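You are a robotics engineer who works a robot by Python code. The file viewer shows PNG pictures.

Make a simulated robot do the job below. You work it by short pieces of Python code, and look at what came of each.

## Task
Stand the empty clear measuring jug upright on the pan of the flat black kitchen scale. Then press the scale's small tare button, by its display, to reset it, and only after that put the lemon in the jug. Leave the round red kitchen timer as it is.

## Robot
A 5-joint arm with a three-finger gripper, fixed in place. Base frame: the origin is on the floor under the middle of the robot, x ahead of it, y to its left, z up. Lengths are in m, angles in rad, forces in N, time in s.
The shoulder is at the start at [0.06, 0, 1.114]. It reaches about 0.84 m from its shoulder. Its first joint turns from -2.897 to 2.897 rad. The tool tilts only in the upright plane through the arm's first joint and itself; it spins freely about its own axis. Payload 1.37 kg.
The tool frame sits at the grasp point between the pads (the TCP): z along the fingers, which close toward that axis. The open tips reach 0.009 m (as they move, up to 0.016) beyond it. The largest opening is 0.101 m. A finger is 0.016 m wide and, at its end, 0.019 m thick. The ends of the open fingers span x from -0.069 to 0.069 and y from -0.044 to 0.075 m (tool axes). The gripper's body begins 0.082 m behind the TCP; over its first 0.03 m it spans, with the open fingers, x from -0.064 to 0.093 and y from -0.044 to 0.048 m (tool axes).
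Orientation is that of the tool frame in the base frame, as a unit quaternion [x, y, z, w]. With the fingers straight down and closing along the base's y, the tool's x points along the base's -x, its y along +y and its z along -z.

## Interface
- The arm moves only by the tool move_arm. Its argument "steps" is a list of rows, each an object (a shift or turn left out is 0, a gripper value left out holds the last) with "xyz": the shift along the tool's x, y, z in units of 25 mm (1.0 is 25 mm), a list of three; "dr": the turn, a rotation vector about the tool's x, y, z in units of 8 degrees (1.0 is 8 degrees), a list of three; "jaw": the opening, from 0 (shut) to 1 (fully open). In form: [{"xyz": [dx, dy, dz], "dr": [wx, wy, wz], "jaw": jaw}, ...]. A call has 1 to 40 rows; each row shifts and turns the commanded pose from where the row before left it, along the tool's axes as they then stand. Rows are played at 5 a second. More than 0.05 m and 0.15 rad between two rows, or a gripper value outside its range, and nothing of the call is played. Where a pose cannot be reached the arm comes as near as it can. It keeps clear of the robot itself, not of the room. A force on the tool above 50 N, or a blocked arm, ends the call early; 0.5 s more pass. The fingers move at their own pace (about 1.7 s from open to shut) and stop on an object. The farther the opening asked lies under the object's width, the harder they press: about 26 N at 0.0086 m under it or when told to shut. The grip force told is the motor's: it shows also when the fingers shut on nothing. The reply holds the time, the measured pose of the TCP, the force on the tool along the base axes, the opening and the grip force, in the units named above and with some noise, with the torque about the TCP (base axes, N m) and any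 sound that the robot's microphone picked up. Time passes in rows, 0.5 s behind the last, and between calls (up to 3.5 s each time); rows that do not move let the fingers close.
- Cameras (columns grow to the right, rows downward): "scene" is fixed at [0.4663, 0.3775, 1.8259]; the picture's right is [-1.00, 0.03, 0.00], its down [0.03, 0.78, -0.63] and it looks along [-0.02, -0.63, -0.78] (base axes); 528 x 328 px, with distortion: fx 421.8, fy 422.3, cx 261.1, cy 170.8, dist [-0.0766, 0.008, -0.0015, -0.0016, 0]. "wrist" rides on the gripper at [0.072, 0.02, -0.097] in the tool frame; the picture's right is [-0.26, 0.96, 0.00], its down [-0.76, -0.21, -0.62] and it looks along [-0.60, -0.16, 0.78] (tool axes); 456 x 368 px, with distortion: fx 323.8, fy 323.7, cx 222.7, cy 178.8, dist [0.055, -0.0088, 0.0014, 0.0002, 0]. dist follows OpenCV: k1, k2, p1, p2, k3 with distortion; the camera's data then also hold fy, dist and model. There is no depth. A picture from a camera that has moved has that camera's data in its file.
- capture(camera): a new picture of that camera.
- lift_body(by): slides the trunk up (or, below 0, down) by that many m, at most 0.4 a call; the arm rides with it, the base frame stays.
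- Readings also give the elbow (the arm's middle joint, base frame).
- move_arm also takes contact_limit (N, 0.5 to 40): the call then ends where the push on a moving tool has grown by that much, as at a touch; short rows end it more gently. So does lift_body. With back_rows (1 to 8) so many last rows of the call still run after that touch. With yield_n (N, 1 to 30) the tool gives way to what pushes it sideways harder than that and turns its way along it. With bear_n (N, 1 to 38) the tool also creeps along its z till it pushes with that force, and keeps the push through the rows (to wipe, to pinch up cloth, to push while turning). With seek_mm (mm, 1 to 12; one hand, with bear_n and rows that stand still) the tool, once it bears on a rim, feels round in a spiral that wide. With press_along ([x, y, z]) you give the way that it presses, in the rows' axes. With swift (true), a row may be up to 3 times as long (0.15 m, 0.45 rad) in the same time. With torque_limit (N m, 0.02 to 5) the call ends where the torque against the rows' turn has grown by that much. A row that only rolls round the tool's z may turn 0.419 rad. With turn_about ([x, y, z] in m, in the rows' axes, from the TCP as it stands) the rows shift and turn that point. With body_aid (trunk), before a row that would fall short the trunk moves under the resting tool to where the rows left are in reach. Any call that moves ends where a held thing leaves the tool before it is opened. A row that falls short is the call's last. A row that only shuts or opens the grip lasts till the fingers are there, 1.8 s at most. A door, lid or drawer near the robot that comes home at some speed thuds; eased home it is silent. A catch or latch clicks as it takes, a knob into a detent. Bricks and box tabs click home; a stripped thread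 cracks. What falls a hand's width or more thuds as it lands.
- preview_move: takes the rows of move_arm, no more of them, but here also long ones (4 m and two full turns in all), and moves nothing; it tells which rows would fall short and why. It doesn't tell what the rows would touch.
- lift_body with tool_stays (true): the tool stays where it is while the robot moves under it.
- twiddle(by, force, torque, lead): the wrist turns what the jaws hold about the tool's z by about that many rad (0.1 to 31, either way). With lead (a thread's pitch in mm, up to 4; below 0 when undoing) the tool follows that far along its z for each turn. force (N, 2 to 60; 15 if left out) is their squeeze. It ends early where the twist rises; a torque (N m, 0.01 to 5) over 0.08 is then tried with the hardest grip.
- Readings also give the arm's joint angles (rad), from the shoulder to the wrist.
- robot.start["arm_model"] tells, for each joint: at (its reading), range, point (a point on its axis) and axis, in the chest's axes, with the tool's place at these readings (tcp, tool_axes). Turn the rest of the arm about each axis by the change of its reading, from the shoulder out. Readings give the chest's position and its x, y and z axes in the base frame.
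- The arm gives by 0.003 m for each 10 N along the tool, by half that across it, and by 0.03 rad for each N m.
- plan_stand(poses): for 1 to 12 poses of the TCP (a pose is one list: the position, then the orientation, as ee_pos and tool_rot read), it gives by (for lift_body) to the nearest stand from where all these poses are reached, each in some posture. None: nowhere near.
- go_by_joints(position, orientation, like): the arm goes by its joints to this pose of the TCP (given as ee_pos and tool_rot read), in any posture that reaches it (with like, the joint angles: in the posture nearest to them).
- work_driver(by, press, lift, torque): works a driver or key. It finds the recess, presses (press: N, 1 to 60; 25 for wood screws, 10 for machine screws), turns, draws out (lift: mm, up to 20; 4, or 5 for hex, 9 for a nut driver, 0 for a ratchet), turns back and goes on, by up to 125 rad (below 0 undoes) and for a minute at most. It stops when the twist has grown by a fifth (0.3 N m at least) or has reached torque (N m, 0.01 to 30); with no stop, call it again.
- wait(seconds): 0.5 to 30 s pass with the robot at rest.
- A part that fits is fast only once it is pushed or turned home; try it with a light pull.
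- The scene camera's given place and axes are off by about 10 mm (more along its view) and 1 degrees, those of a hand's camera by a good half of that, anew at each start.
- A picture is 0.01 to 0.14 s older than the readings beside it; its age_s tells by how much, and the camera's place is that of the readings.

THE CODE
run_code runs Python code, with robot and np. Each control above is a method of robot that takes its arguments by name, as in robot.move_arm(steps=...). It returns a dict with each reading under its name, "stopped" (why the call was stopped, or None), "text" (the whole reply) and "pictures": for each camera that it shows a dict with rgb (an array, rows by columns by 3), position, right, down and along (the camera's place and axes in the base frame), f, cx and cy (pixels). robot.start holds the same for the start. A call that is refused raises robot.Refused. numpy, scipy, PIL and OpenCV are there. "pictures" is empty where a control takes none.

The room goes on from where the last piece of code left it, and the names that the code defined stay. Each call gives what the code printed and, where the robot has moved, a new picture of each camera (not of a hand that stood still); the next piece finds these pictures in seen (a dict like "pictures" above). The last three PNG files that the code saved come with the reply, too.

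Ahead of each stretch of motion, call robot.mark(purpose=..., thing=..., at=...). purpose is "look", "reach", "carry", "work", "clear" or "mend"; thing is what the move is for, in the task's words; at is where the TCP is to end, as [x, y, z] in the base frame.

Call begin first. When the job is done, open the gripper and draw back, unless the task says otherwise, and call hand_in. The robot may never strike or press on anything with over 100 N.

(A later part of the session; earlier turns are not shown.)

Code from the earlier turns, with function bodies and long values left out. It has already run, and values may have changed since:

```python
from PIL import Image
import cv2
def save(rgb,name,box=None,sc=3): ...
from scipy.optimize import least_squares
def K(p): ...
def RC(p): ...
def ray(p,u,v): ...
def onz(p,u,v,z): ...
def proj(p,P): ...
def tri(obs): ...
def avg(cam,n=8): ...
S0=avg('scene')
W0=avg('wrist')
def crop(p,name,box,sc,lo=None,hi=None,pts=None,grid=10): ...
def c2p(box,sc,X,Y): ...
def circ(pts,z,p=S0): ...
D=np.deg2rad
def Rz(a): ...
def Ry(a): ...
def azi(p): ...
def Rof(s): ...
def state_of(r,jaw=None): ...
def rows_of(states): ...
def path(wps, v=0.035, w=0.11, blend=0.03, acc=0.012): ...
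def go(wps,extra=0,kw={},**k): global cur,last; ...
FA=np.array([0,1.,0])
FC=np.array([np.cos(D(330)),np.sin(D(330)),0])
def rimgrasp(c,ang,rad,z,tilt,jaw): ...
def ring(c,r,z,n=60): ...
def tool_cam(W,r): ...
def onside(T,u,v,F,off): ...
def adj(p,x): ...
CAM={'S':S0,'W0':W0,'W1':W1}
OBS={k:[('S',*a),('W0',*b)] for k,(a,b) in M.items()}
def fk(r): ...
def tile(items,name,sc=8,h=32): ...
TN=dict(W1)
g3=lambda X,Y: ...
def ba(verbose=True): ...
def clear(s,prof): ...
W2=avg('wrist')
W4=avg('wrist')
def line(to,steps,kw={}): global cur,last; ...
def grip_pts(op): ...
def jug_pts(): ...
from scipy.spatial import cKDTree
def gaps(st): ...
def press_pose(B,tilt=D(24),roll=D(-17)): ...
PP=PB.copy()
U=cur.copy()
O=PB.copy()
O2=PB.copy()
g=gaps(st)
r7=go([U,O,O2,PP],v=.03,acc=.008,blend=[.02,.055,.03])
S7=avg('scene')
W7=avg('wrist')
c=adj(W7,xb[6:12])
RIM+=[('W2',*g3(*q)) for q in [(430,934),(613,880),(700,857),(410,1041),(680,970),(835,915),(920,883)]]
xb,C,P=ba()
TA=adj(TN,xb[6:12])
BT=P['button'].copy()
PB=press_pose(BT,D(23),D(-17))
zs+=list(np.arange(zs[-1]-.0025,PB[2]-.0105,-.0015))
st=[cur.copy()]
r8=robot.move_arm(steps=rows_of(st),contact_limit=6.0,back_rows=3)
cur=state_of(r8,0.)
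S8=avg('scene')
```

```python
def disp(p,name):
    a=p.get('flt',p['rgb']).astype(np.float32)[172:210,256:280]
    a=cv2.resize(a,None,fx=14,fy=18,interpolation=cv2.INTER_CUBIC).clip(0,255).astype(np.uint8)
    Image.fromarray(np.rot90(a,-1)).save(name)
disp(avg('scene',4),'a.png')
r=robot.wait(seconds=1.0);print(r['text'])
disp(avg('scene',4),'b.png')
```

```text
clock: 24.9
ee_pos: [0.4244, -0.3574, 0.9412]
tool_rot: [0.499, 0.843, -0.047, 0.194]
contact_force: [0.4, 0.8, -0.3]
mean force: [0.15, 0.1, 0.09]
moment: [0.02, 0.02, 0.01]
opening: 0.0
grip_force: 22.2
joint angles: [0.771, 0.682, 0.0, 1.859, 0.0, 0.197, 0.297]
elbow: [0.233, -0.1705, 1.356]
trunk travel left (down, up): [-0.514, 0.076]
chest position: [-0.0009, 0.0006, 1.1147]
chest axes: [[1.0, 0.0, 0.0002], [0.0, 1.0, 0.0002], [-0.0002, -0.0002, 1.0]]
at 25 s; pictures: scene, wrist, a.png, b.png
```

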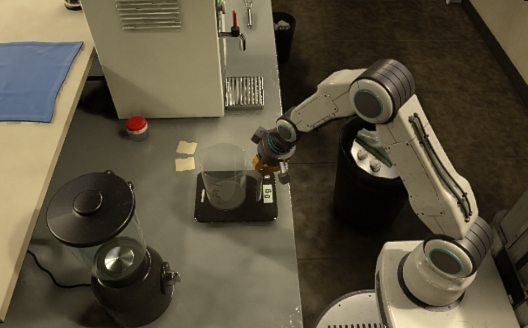

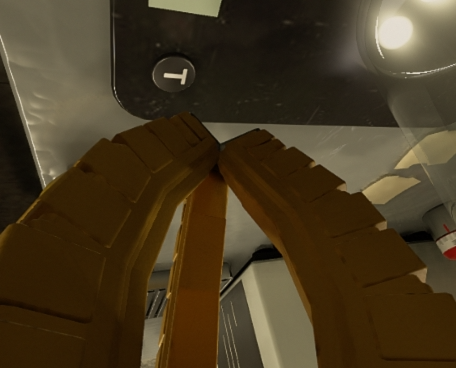

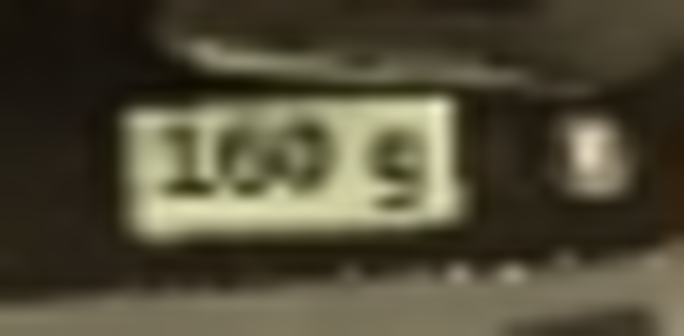

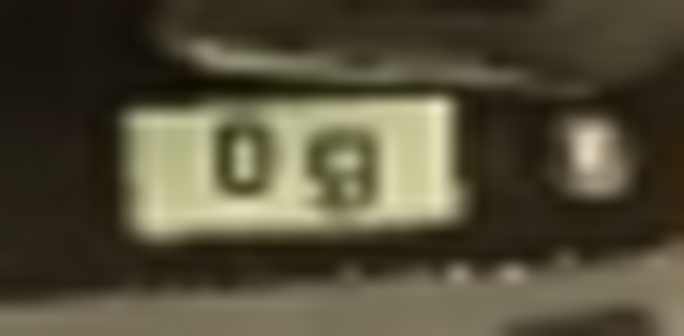

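```python
S9=avg('scene')
def lemon_contour(p,box):
    x0,y0,x1,y1=box;a=cv2.resize(p['flt'][y0:y1,x0:x1],None,fx=8,fy=8,interpolation=cv2.INTER_CUBIC)
    y=a[...,0]-a[...,2];th=(np.median(y[y>110])+25)/2
    cs,_=cv2.findContours((y>th).astype(np.uint8),cv2.RETR_EXTERNAL,cv2.CHAIN_APPROX_NONE)
    c=max(cs,key=len)[::12,0];return (c+.5)/8-.5+[x0,y0]
LC=[('S',lemon_contour(S0,(250,130,295,170))),('W0',lemon_contour(W0,(150,130,215,190)))]
def lemfit(LC):
    def f(x):
        c=x[:3];A=np.diag([1/x[4],1/x[5],1/x[5]])@Rz(x[3]).T;r=[]
        for cn,pts in LC:
            for u,v in pts:
                o,d=ray(C[cn],u,v);o=A@(o-c);d=A@d;d/=np.linalg.norm(d)
                r.append((np.linalg.norm(np.cross(o,d))-1)*.03)
        return np.array(r)/.0005
    s=least_squares(f,[.388,-.443,.903,.45,.038,.029],loss='soft_l1');return s.x,np.std(s.fun)*.0005
LF,e=lemfit(LC);print(LF,np.rad2deg(LF[3]),e)
crop(W0,'a.png',(150,130,215,190),12,pts=LC[1][1])
crop(S9,'b.png',(185,135,275,220),12,20,170)
for cn,pts in LC:
    Q=np.array([onz(C[cn],u,v,LF[2]) for u,v in pts]); q=(Q-LF[:3])@Rz(LF[3]);print(cn,q.min(0),q.max(0))
```

```text
[ 0.3886 -0.4426  0.9022  0.3888  0.0401  0.0281] 22.277133740120345 0.0008189945533594017
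S [-0.041 -0.036 -0.   ] [0.0453 0.0353 0.    ]
W0 [-0.0411 -0.0333  0.    ] [0.0448 0.0308 0.    ]
at 25 s; pictures: a.png, b.png
```

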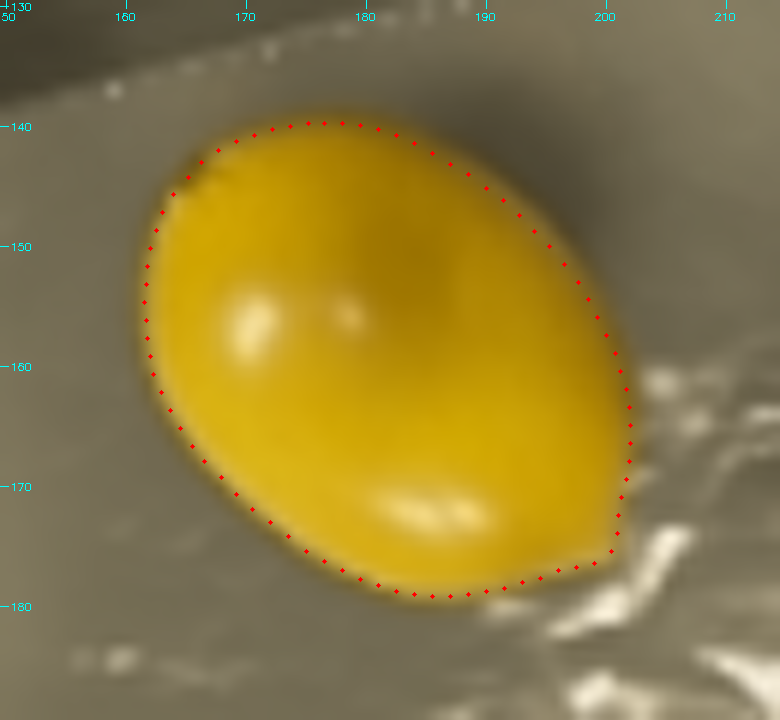

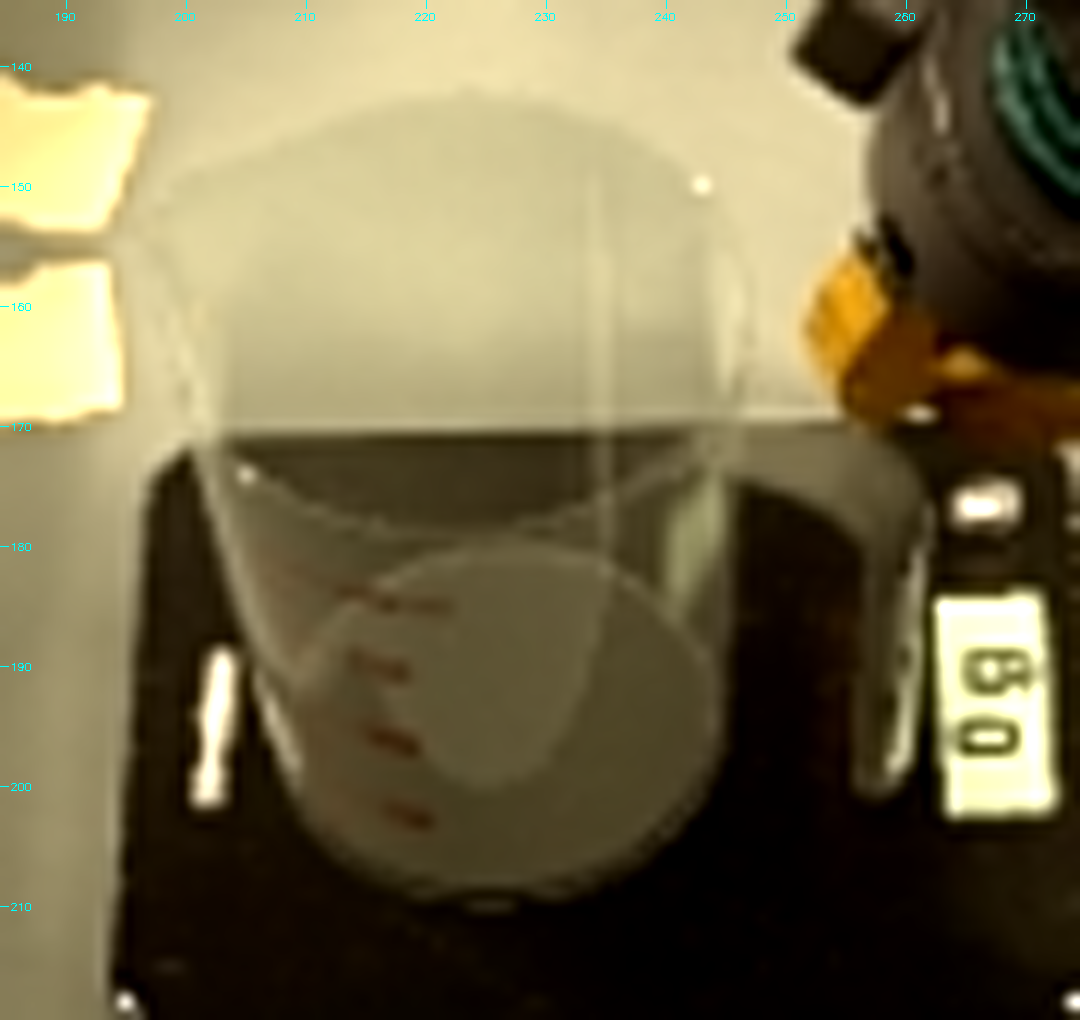

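```python
LCn=np.array([.388,-.443]);LA=D(23)
sd=LA+D(270)
GL=np.array([*(LCn-.0052*np.array([np.cos(sd),np.sin(sd)])),.9235,0,0,.88])
GL[4]=(sd-2*np.pi)+D(30)-azi(GL);print(GL,np.rad2deg(GL[4]))
A1=cur+(GL-cur)*.35;A1[2]=.982;A1[5]=.4
A2=GL.copy();A2[2]=.982
st=path([cur,A1,A2,GL],v=.018,w=.1,acc=.006,blend=[.025,.025]);print(st,gaps(st))
kd=lambda s:np.min(np.linalg.norm(((s[:3]+grip_pts(s[5]*.101)@Rof(s).T-LF[:3])@Rz(LA))/[.04,.029,.029],axis=1))
print([round(float(kd(s)),2) for s in st])
pv=robot.preview_move(steps=rows_of(st))['text'];print(pv)
assert 'every row' in pv and min(gaps(st))>12 and min(kd(s) for s in st)>1.15
robot.mark(purpose='reach',thing='lemon',at=GL[:3].round(4).tolist())
r10=go([A1,A2,GL],v=.018,w=.1,acc=.006,blend=[.025,.025])
S10=avg('scene');W10=avg('wrist')
c=adj(W10,xb[6:12])
def sil(c,L,n=50):
    A=np.diag([1/L[4],1/L[5],1/L[5]])@Rz(L[3]).T;o=A@(c['position']-L[:3]);d=np.linalg.norm(o);e=o/d
    u=np.cross(e,[0,0,1.]);u/=np.linalg.norm(u);v=np.cross(e,u);t=np.linspace(0,2*np.pi,n)
    Q=e/d+np.sqrt(1-1/d**2)*(np.outer(np.cos(t),u)+np.outer(np.sin(t),v))
    return proj(c,Q@np.linalg.inv(A).T+L[:3])
crop(W10,'a.png',(0,0,456,368),3,0,220,pts=sil(c,LF),grid=20)
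crop(S10,'b.png',(220,90,330,190),9,10,220)
```

```text
[ 0.386  -0.4382  0.9235  0.      0.2845  0.88  ] 16.299126307079593
[[ 0.4245 -0.3572  0.9414  0.402  -0.2946  0.    ]
 [ 0.4234 -0.3594  0.9446  0.391  -0.2787  0.0314]
 [ 0.4209 -0.3648  0.9523  0.3641 -0.2401  0.1077]
 [ 0.4168 -0.3735  0.9646  0.3212 -0.1783  0.2293]
 [ 0.4111 -0.3854  0.9756  0.2623 -0.0934  0.376 ]
 [ 0.4048 -0.3986  0.981   0.1965  0.0013  0.5156]
 [ 0.3985 -0.4118  0.982   0.1308  0.096   0.6397]
 [ 0.3922 -0.4251  0.9806  0.0653  0.1905  0.7601]
 [ 0.387  -0.4361  0.9699  0.0103  0.2696  0.861 ]
 [ 0.386  -0.4382  0.9529  0.      0.2845  0.88  ]
 [ 0.386  -0.4382  0.9373  0.      0.2845  0.88  ]
 [ 0.386  -0.4382  0.9275  0.      0.2845  0.88  ]
 [ 0.386  -0.4382  0.9235  0.      0.2845  0.88  ]] [21, 24, 30, 37, 46, 56, 63, 71, 78, 80, 81, 82, 82]
[2.1, 2.06, 2.04, 2.16, 2.39, 2.4, 2.4, 2.44, 2.23, 1.8, 1.48, 1.36, 1.31]
every row is in reach
12 rows
 clock: 28.0
ee_pos: [0.3856, -0.437, 0.9218]
tool_rot: [0.317, 0.949, -0.001, 0.0]
contact_force: [0.6, -0.6, -0.1]
moment: [-0.02, 0.02, 0.0]
opening: 0.0871
grip_force: 1.0
joint angles: [0.929, 1.0, 0.0, 1.129, 0.0, 1.012, -0.284]
elbow: [0.2386, -0.2428, 1.27]
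joints allow a turn about the tool's z of: [3.142, -2.618]
trunk travel left (down, up): [-0.514, 0.076]
chest position: [-0.0001, -0.0008, 1.1144]
chest axes: [[1.0, 0.0, 0.0002], [0.0, 1.0, 0.0006], [-0.0002, -0.0006, 1.0]]
cmd [ 0.386  -0.4382  0.9235  0.      0.2845  0.88  ] 
meas [ 0.3856 -0.437   0.9218  0.0011  0.2847  0.8624]
at 28 s; pictures: scene, wrist, a.png, b.png
```

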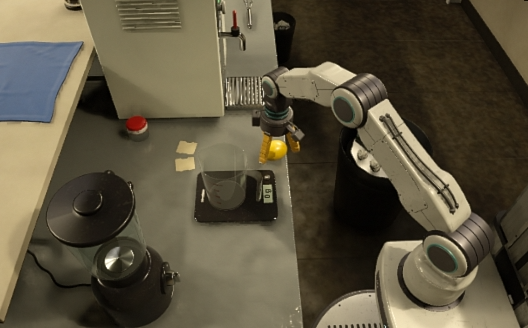

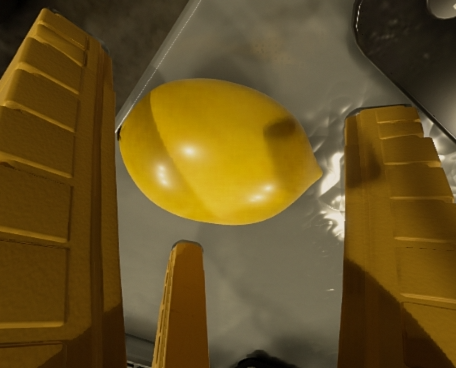

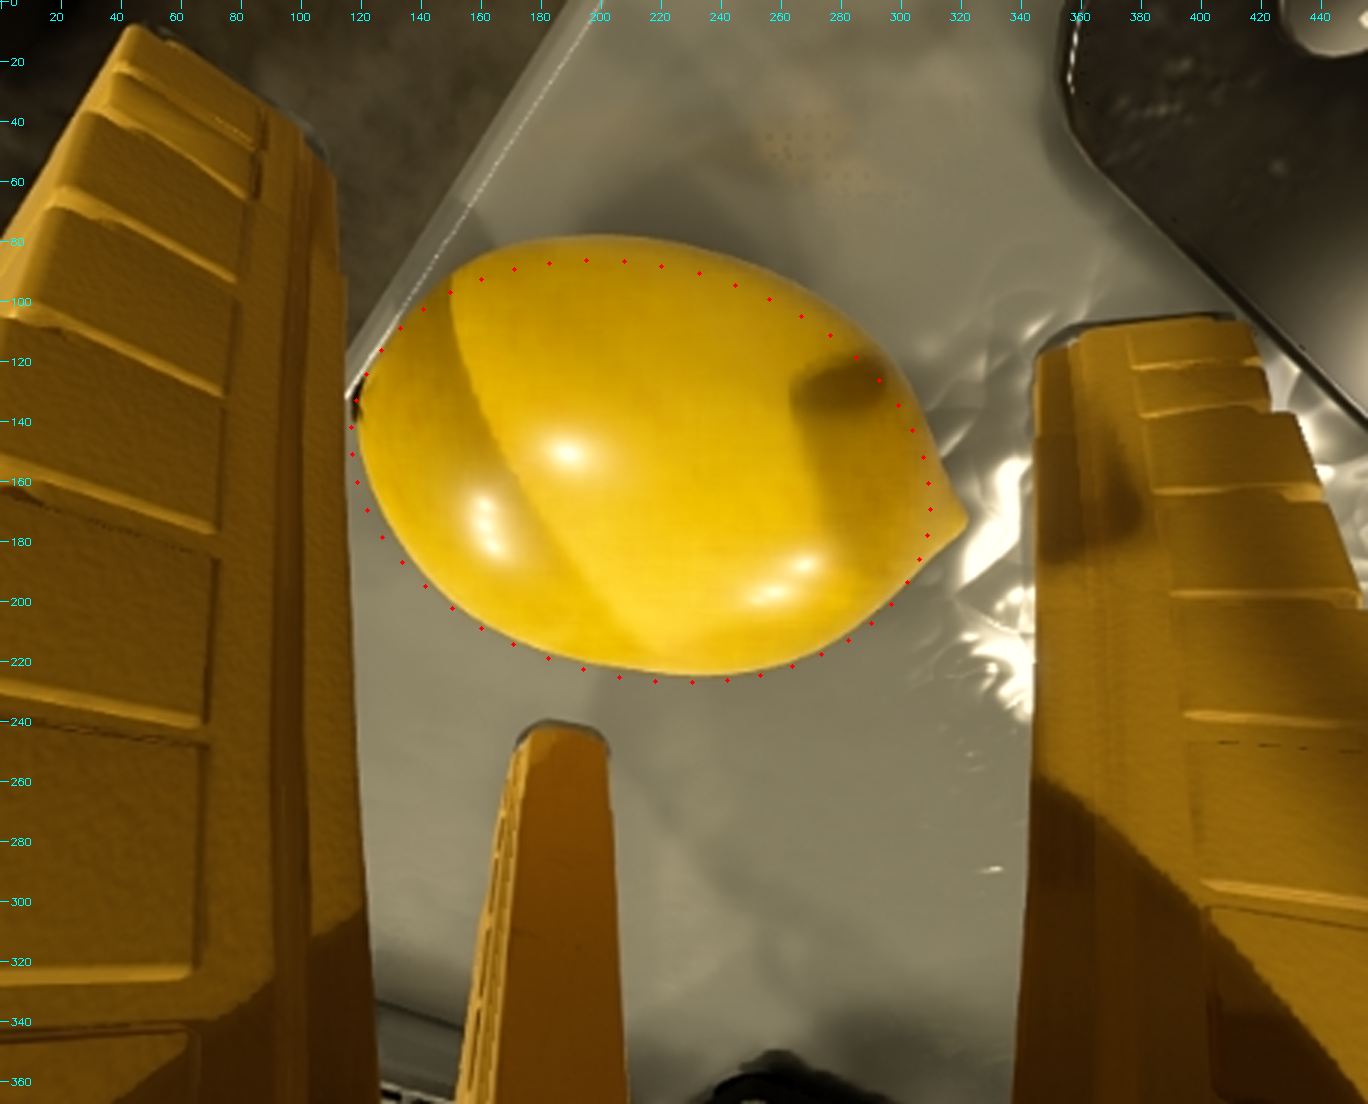

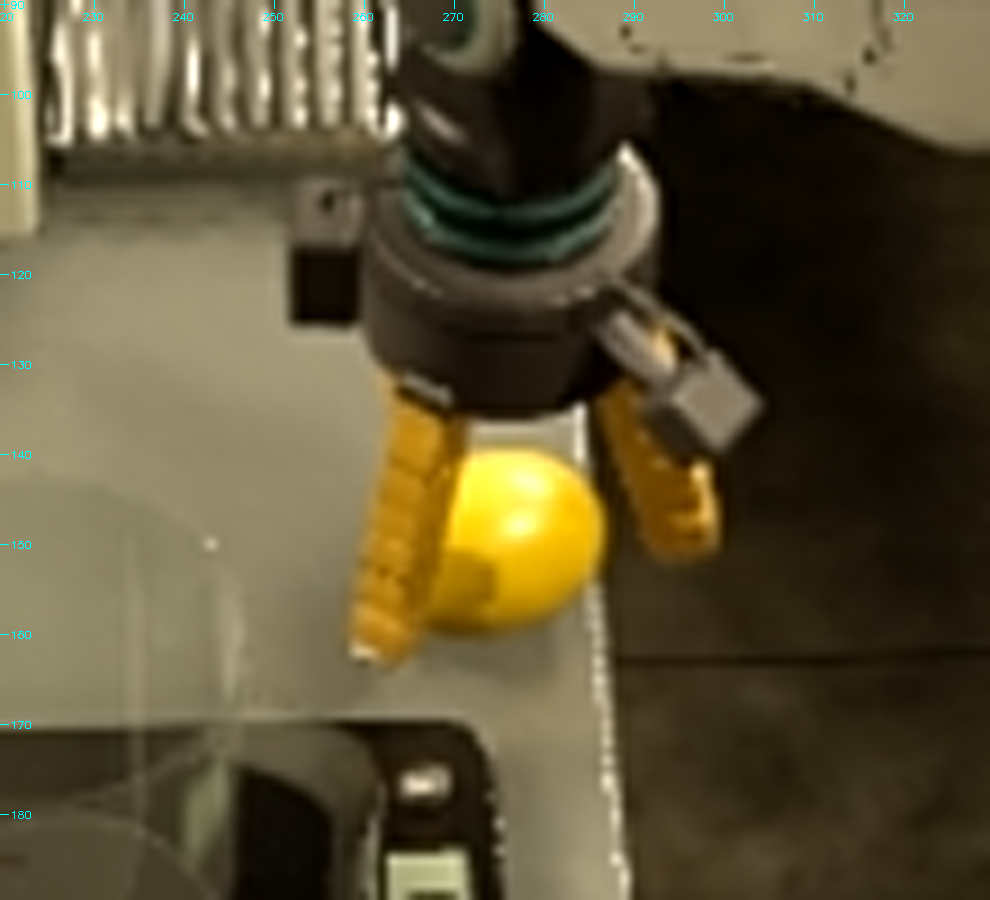

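```python
C['W10']=adj(W10,xb[6:12])
lc=np.array([g3(*q) for q in [(358,420),(375,360),(420,302),(470,262),(540,240),(610,235),(700,246),(780,277),(850,328),(900,385),(880,610),(820,652),(760,671),(690,676),(600,665),(520,645),(450,605),(400,550),(370,485)]])
for b in(.028,.0285,.029,.0295):
    def f(x):
        A=np.diag([1/x[4],1/b,1/b])@Rz(x[3]).T;r=[]
        for u,v in lc:
            o,d=ray(C['W10'],u,v);o=A@(o-x[:3]);d=A@d;d/=np.linalg.norm(d);r.append((np.linalg.norm(np.cross(o,d))-1)*.03)
        return np.array(r)/.0005
    s=least_squares(f,LF[:5]);print(b,s.x,np.rad2deg(s.x[3]),np.std(s.fun))
print(lemfit(LC+[('W10',np.tile(lc,(4,1)))]))
print(tri([(C['W10'],*g3(966,520)),(C['W0'],200.7,175.8),(C['S'],259.6,155.4)]))
print(np.mean([robot.capture(camera='wrist')['pictures']['wrist']['position'] for i in range(4)],0)-Rof(cur)@TN['position'])
```

```text
0.028 [ 0.3856 -0.438   0.907   0.3782  0.0375] 21.668151774788907 0.5949252497685842
0.0285 [ 0.3863 -0.439   0.9051  0.3782  0.0382] 21.668151665492793 0.594925249765178
0.029 [ 0.3871 -0.44    0.9032  0.3782  0.0389] 21.668151748295443 0.5949252497657072
0.0295 [ 0.3879 -0.4411  0.9013  0.3782  0.0396] 21.668151806856915 0.5949252497628259
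(array([ 0.3884, -0.4421,  0.9017,  0.3844,  0.0398,  0.0287]), np.float64(0.001100137597150777))
(array([ 0.4306, -0.4222,  0.9008]), [0.0009, 0.0008, 0.0001])
[ 0.3871 -0.4379  0.9237]
at 28 s; pictures: none, as the robot has not moved
```

```python
T=cur.copy();T[:3]+=[-.001,.002,-.0012]
st=[cur.copy()]
for a,j in[(.5,.78),(1,.70),(1,.63),(1,.57),(1,.53)]:
    s=cur+(T-cur)*a;s[5]=j;st.append(s)
rows=rows_of(st[:3])+[{'jaw':.53}]
r11=robot.move_arm(steps=rows);print(r11['text']);cur=st[-1].copy()
S11=avg('scene',4);W11=avg('wrist',4)
crop(W11,'a.png',(0,0,456,368),3,0,220,pts=lc,grid=20)
crop(S11,'b.png',(220,90,330,190),9,10,220)
```

```text
clock: 30.0
ee_pos: [0.3855, -0.4356, 0.9229]
tool_rot: [0.317, 0.949, -0.001, 0.0]
contact_force: [1.1, 1.1, 2.2]
moment: [-0.01, 0.02, -0.02]
opening: 0.0557
grip_force: 13.0
joint angles: [0.927, 0.991, 0.0, 1.147, 0.0, 1.004, -0.284]
elbow: [0.2381, -0.2402, 1.2716]
joints allow a turn about the tool's z of: [3.142, -2.618]
trunk travel left (down, up): [-0.514, 0.076]
chest position: [-0.0002, -0.0006, 1.1144]
chest axes: [[1.0, 0.0, 0.0003], [0.0, 1.0, 0.0004], [-0.0003, -0.0004, 1.0]]
at 30 s; pictures: scene, wrist, a.png, b.png
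```

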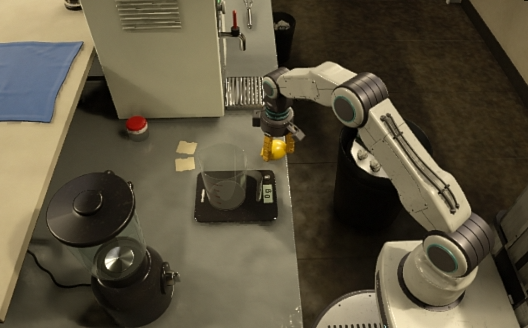

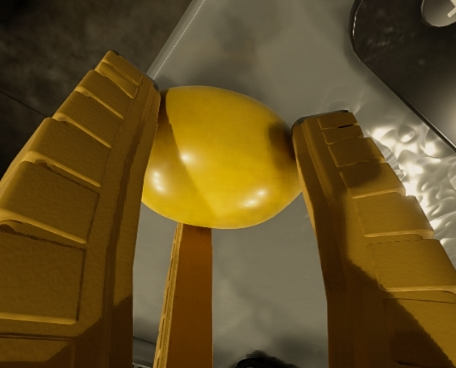

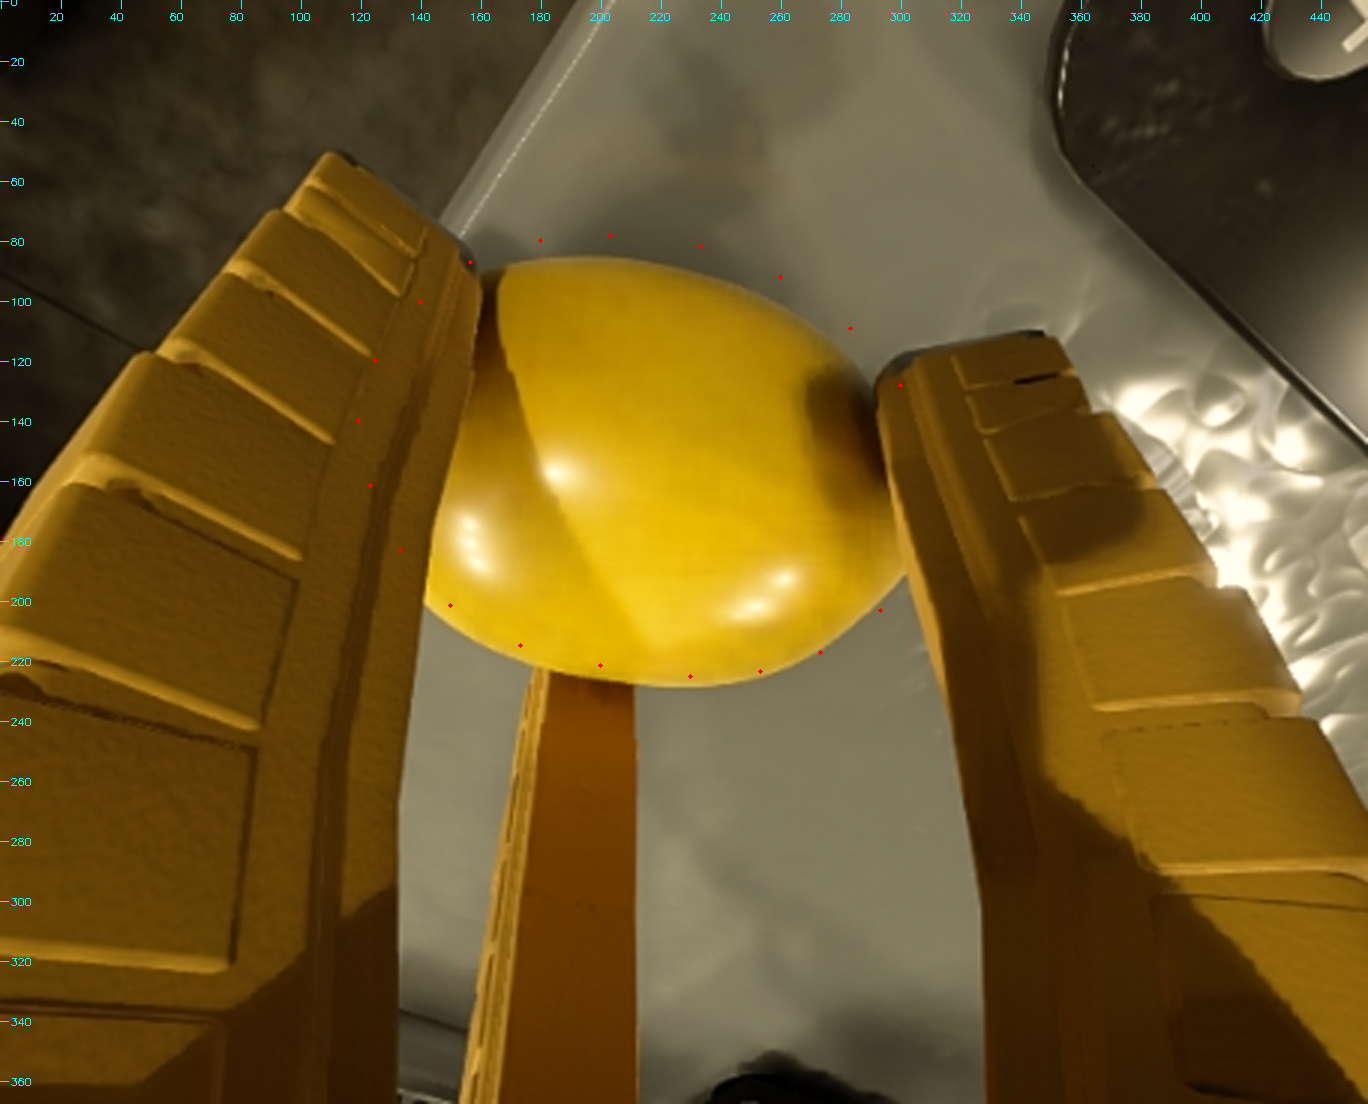

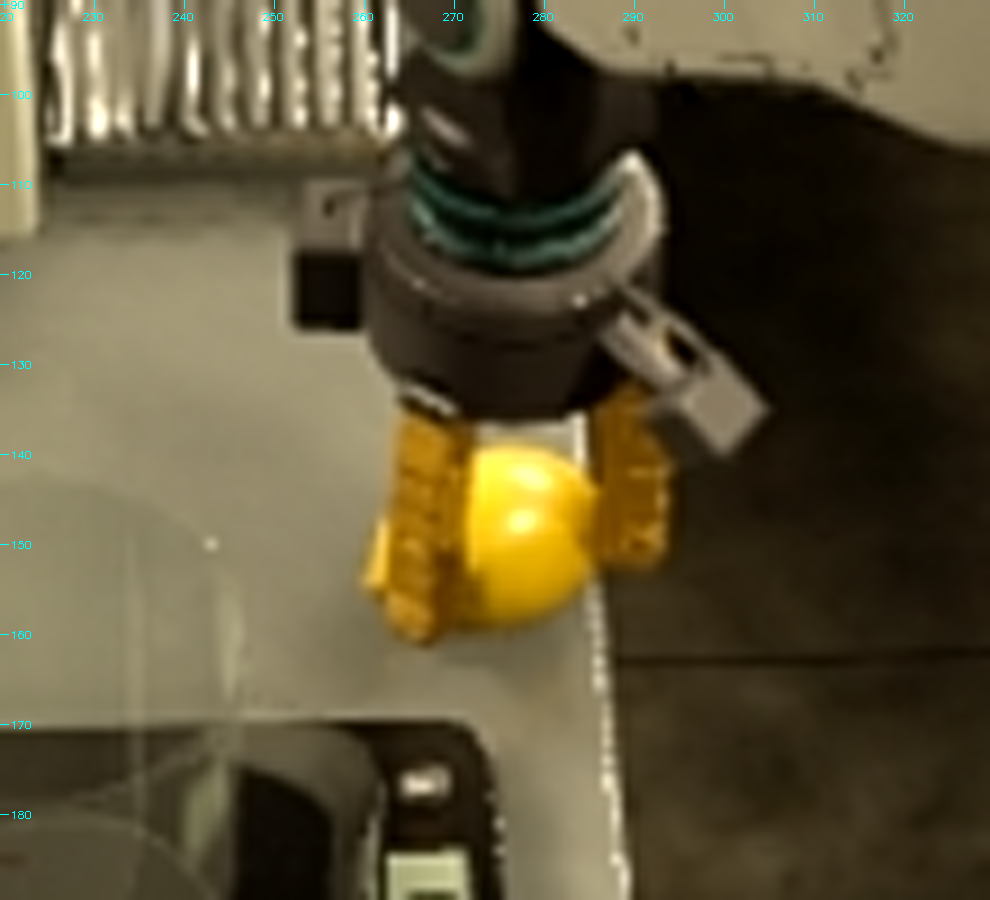

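```python
for nm,F,sg,pp in [('C',FC,1,[(330,152),(275,210),(225,265),(143,353)]),('A',FA,-1,[(1058,337),(1110,412),(1162,490),(1240,590),(1315,720)])]:
    print(nm,np.array([onside(TA,*g3(*q),F,sg*.0075) for q in pp]).round(4).tolist())
b9=(185,135)
rim9=[c2p(b9,12,*q) for q in[(475,92),(400,102),(560,103),(640,138),(702,184),(750,280),(748,360),(690,455),(600,505),(520,528),(440,535),(340,518),(246,474)]]
base9=[c2p(b9,12,*q) for q in[(490,910),(400,888),(320,825),(580,893),(670,835),(720,750)]]
print(circ(rim9,xb[18]+.1445,C['S']),circ(base9,xb[18]+.001,C['S']))
print(circ([g3(*q) for q in[(1050,40),(1050,110),(1075,180),(1130,235),(1200,255),(1290,245),(1360,220)]],xb[18]+.001,C['W7']))
print(circ([g3(*q) for q in[(1115,20),(1104,80),(1115,145),(1160,197),(1215,216),(1290,210),(1360,187)]],xb[18]+.004,C['W7']))
robot.mark(purpose='carry',thing='lemon',at=[.528,-.292,.99])
T=cur.copy();T[2]+=.025;T[0]+=.003;T[5]=.48
c0=cur.copy();c0[5]=.48
st=path([c0,T],v=.012,acc=.004)
r12=robot.move_arm(steps=[{'jaw':.48}]+rows_of(st)+[{},{}]);print(r12['text']);cur=st[-1].copy()
W12=avg('wrist',4)
crop(W12,'a.png',(0,0,456,368),3,0,220,pts=[g3(*q) for q in[(590,257),(700,272),(800,313),(680,687),(800,660),(500,655)]],grid=20)
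```

```text
C [[0.0537, 0.0093], [0.0539, -0.0075], [0.054, -0.0194], [0.0542, -0.0339]]
A [[0.0501, 0.0143], [0.0499, -0.0028], [0.0497, -0.0167], [0.0501, -0.0309], [0.0489, -0.0443]]
(array([ 0.5254, -0.2935,  0.0593]), np.float64(0.0015933798351949538)) (array([ 0.525 , -0.2905,  0.0485]), np.float64(0.0007100446608462804))
(array([ 0.535, -0.288,  0.059]), np.float64(0.000732521344289673))
(array([ 0.5289, -0.292 ,  0.0454]), np.float64(0.00032166415371145257))
clock: 32.1
ee_pos: [0.3887, -0.4342, 0.9473]
tool_rot: [0.316, 0.949, 0.0, 0.0]
contact_force: [1.0, -1.2, -2.5]
mean force: [0.11, 0.3, -0.94]
moment: [0.01, 0.01, 0.0]
opening: 0.0514
grip_force: 19.1
joint angles: [0.923, 0.962, 0.0, 1.115, 0.0, 1.065, -0.279]
elbow: [0.2386, -0.2367, 1.2818]
joints allow a turn about the tool's z of: [3.142, -2.618]
trunk travel left (down, up): [-0.514, 0.076]
chest position: [0.0, -0.0009, 1.1144]
chest axes: [[1.0, 0.0, 0.0001], [0.0, 1.0, 0.0006], [-0.0001, -0.0006, 1.0]]
at 32 s; pictures: scene, wrist, a.png
```

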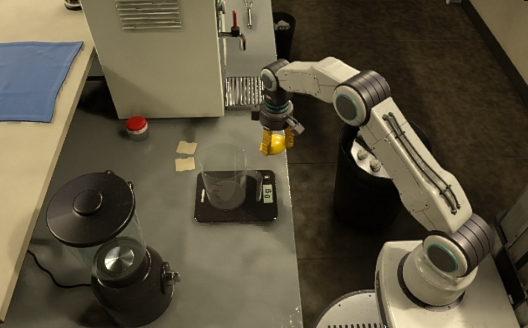

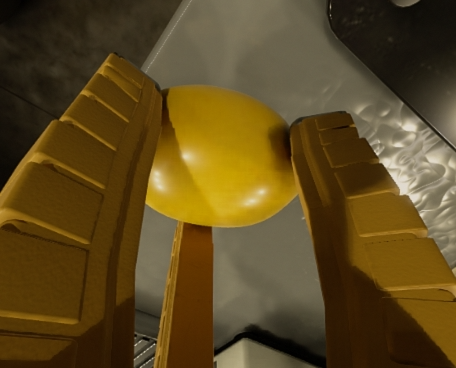

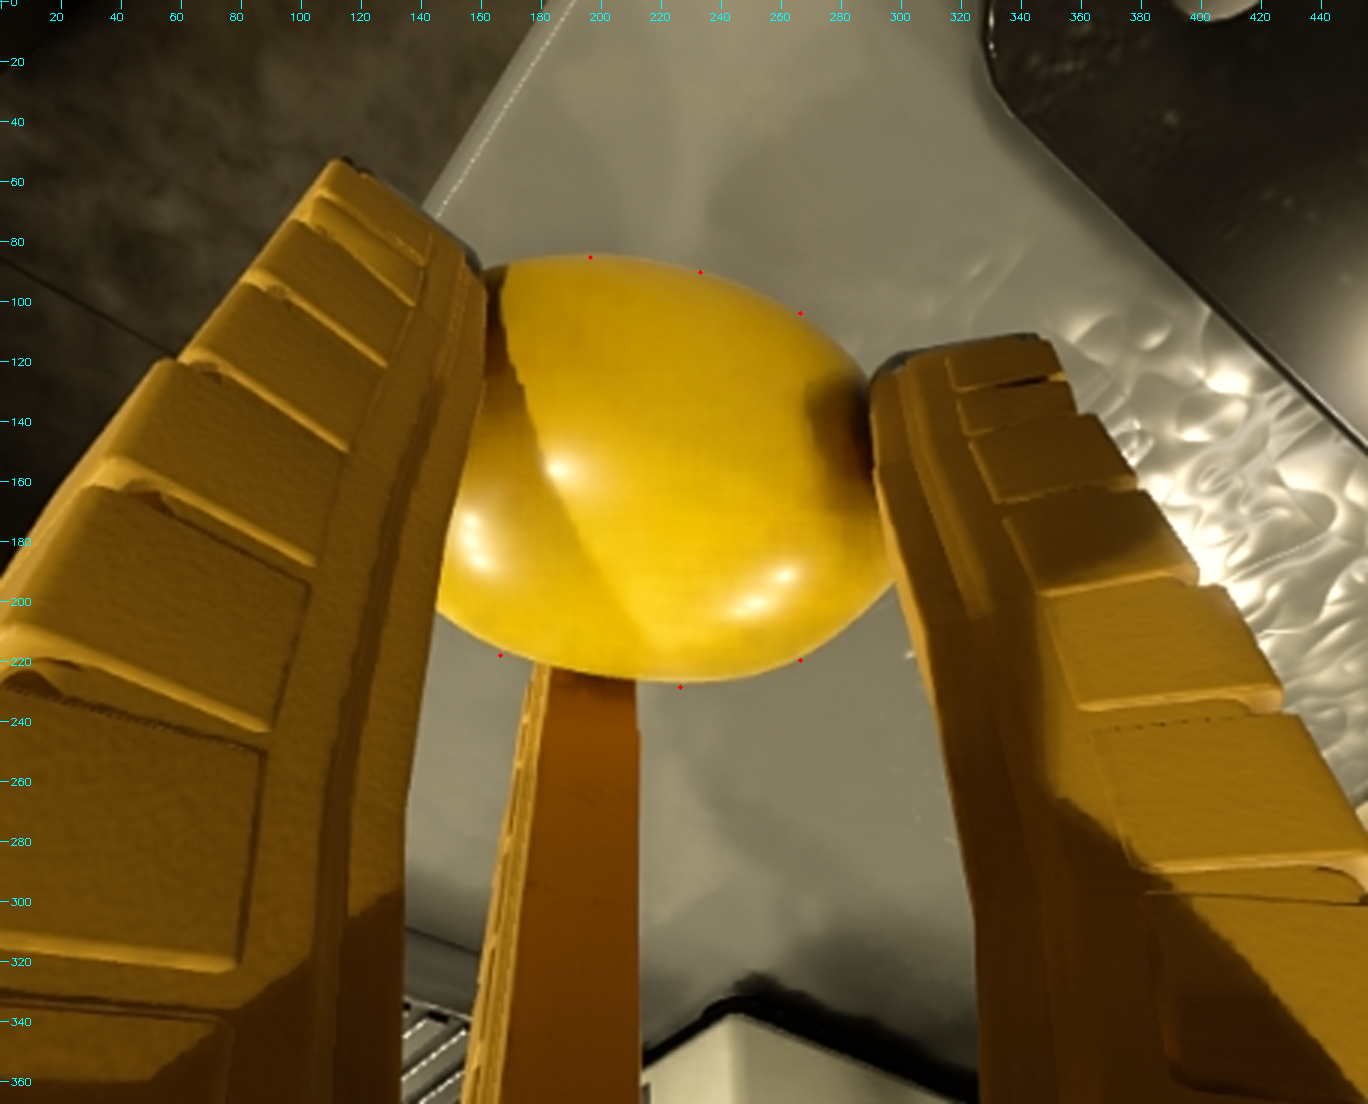

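```python
def edges(W):
    y=W['flt'][...,0]-W['flt'][...,2];col=y[:,222:240].mean(1)
    g=np.gradient(col);o=[]
    for a,b,s in((60,120,1),(200,250,-1)):
        i=a+np.argmax(s*g[a:b]);w=np.clip(s*g[i-2:i+3],0,None);o.append(round(float((w*np.arange(i-2,i+3)).sum()/w.sum()),2))
    return o
r=robot.wait(seconds=1.0);print(r['text'])
W13=avg('wrist',4);print(edges(W11),edges(W12),edges(W13))
```

```text
clock: 33.1
ee_pos: [0.3886, -0.4342, 0.9471]
tool_rot: [0.316, 0.949, 0.0, 0.0]
contact_force: [-1.0, 0.2, -1.5]
mean force: [0.05, -0.2, -1.32]
moment: [-0.01, 0.0, -0.01]
opening: 0.0514
grip_force: 18.8
joint angles: [0.923, 0.962, 0.0, 1.115, 0.0, 1.063, -0.279]
elbow: [0.2386, -0.2367, 1.2818]
trunk travel left (down, up): [-0.514, 0.076]
chest position: [0.0, -0.0009, 1.1144]
chest axes: [[1.0, 0.0, 0.0001], [0.0, 1.0, 0.0006], [-0.0001, -0.0006, 1.0]]
[91.02, 228.03] [90.07, 226.73] [90.11, 226.82]
at 33 s; pictures: scene, wrist
```

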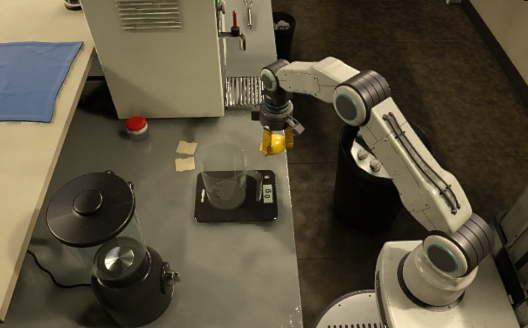

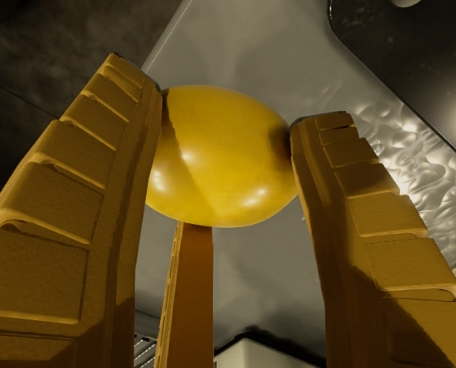

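```python
JS=np.array([.527,-.292])
B1=cur.copy();B1[:3]=[.415,-.408,1.112]
B2=cur.copy();B2[:3]=[*JS,1.112]
B3=cur.copy();B3[:3]=[*JS,1.066]
st=path([cur,B1,B2,B3],v=.026,acc=.006,blend=[.06,.025]);print(gaps(st))
kdj=cKDTree(jug_pts());print([int(1e3*kdj.query(s[:3]+[0,0,-.02])[0]) for s in st])
deep=B3.copy();deep[2]=.97
pv=robot.preview_move(steps=rows_of(path([cur,B1,B2,deep])))['text'];print(pv);assert 'every row' in pv
r14=go([B1,B2,B3],v=.026,acc=.006,blend=[.06,.025])
S14=avg('scene');W14=avg('wrist')
c=adj(W14,xb[6:12]);ZRS=xb[18]+.1445
crop(W14,'a.png',(0,0,456,368),3,0,170,pts=proj(c,np.r_[ring(JS,.0595,ZRS,60),ring(JS,.047,.894,30)]),grid=20)
crop(W14,'c.png',(0,0,456,368),3,10,130,grid=20)
crop(S14,'b.png',(170,90,300,230),7,10,190,pts=proj(C['S'],ring(JS,.0595,ZRS,24)))
```

```text
[94, 92, 90, 86, 80, 73, 65, 60, 59, 59, 59, 60, 60, 60, 59, 44, 29, 20, 16]
[147, 146, 143, 138, 132, 125, 117, 110, 102, 91, 76, 62, 55, 59, 70, 70, 64, 61, 60]
every row is in reach
18 rows
 clock: 37.4
ee_pos: [0.5281, -0.29, 1.0668]
tool_rot: [0.136, 0.991, 0.0, 0.0]
contact_force: [-0.6, -0.3, -1.1]
moment: [-0.02, 0.0, 0.01]
opening: 0.0514
grip_force: 19.2
joint angles: [0.555, 0.888, 0.0, 0.81, 0.0, 1.443, -0.283]
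elbow: [0.3023, -0.1518, 1.3026]
joints allow a turn about the tool's z of: [3.142, -2.618]
trunk travel left (down, up): [-0.514, 0.076]
chest position: [0.0004, -0.0004, 1.1144]
chest axes: [[1.0, 0.0, -0.0003], [0.0, 1.0, 0.0002], [0.0003, -0.0002, 1.0]]
cmd [ 0.527  -0.292   1.066   0.      0.2845  0.48  ] 
meas [ 0.5281 -0.29    1.0668 -0.      0.2815  0.5089]
at 37 s; pictures: scene, wrist, a.png, c.png, b.png
```

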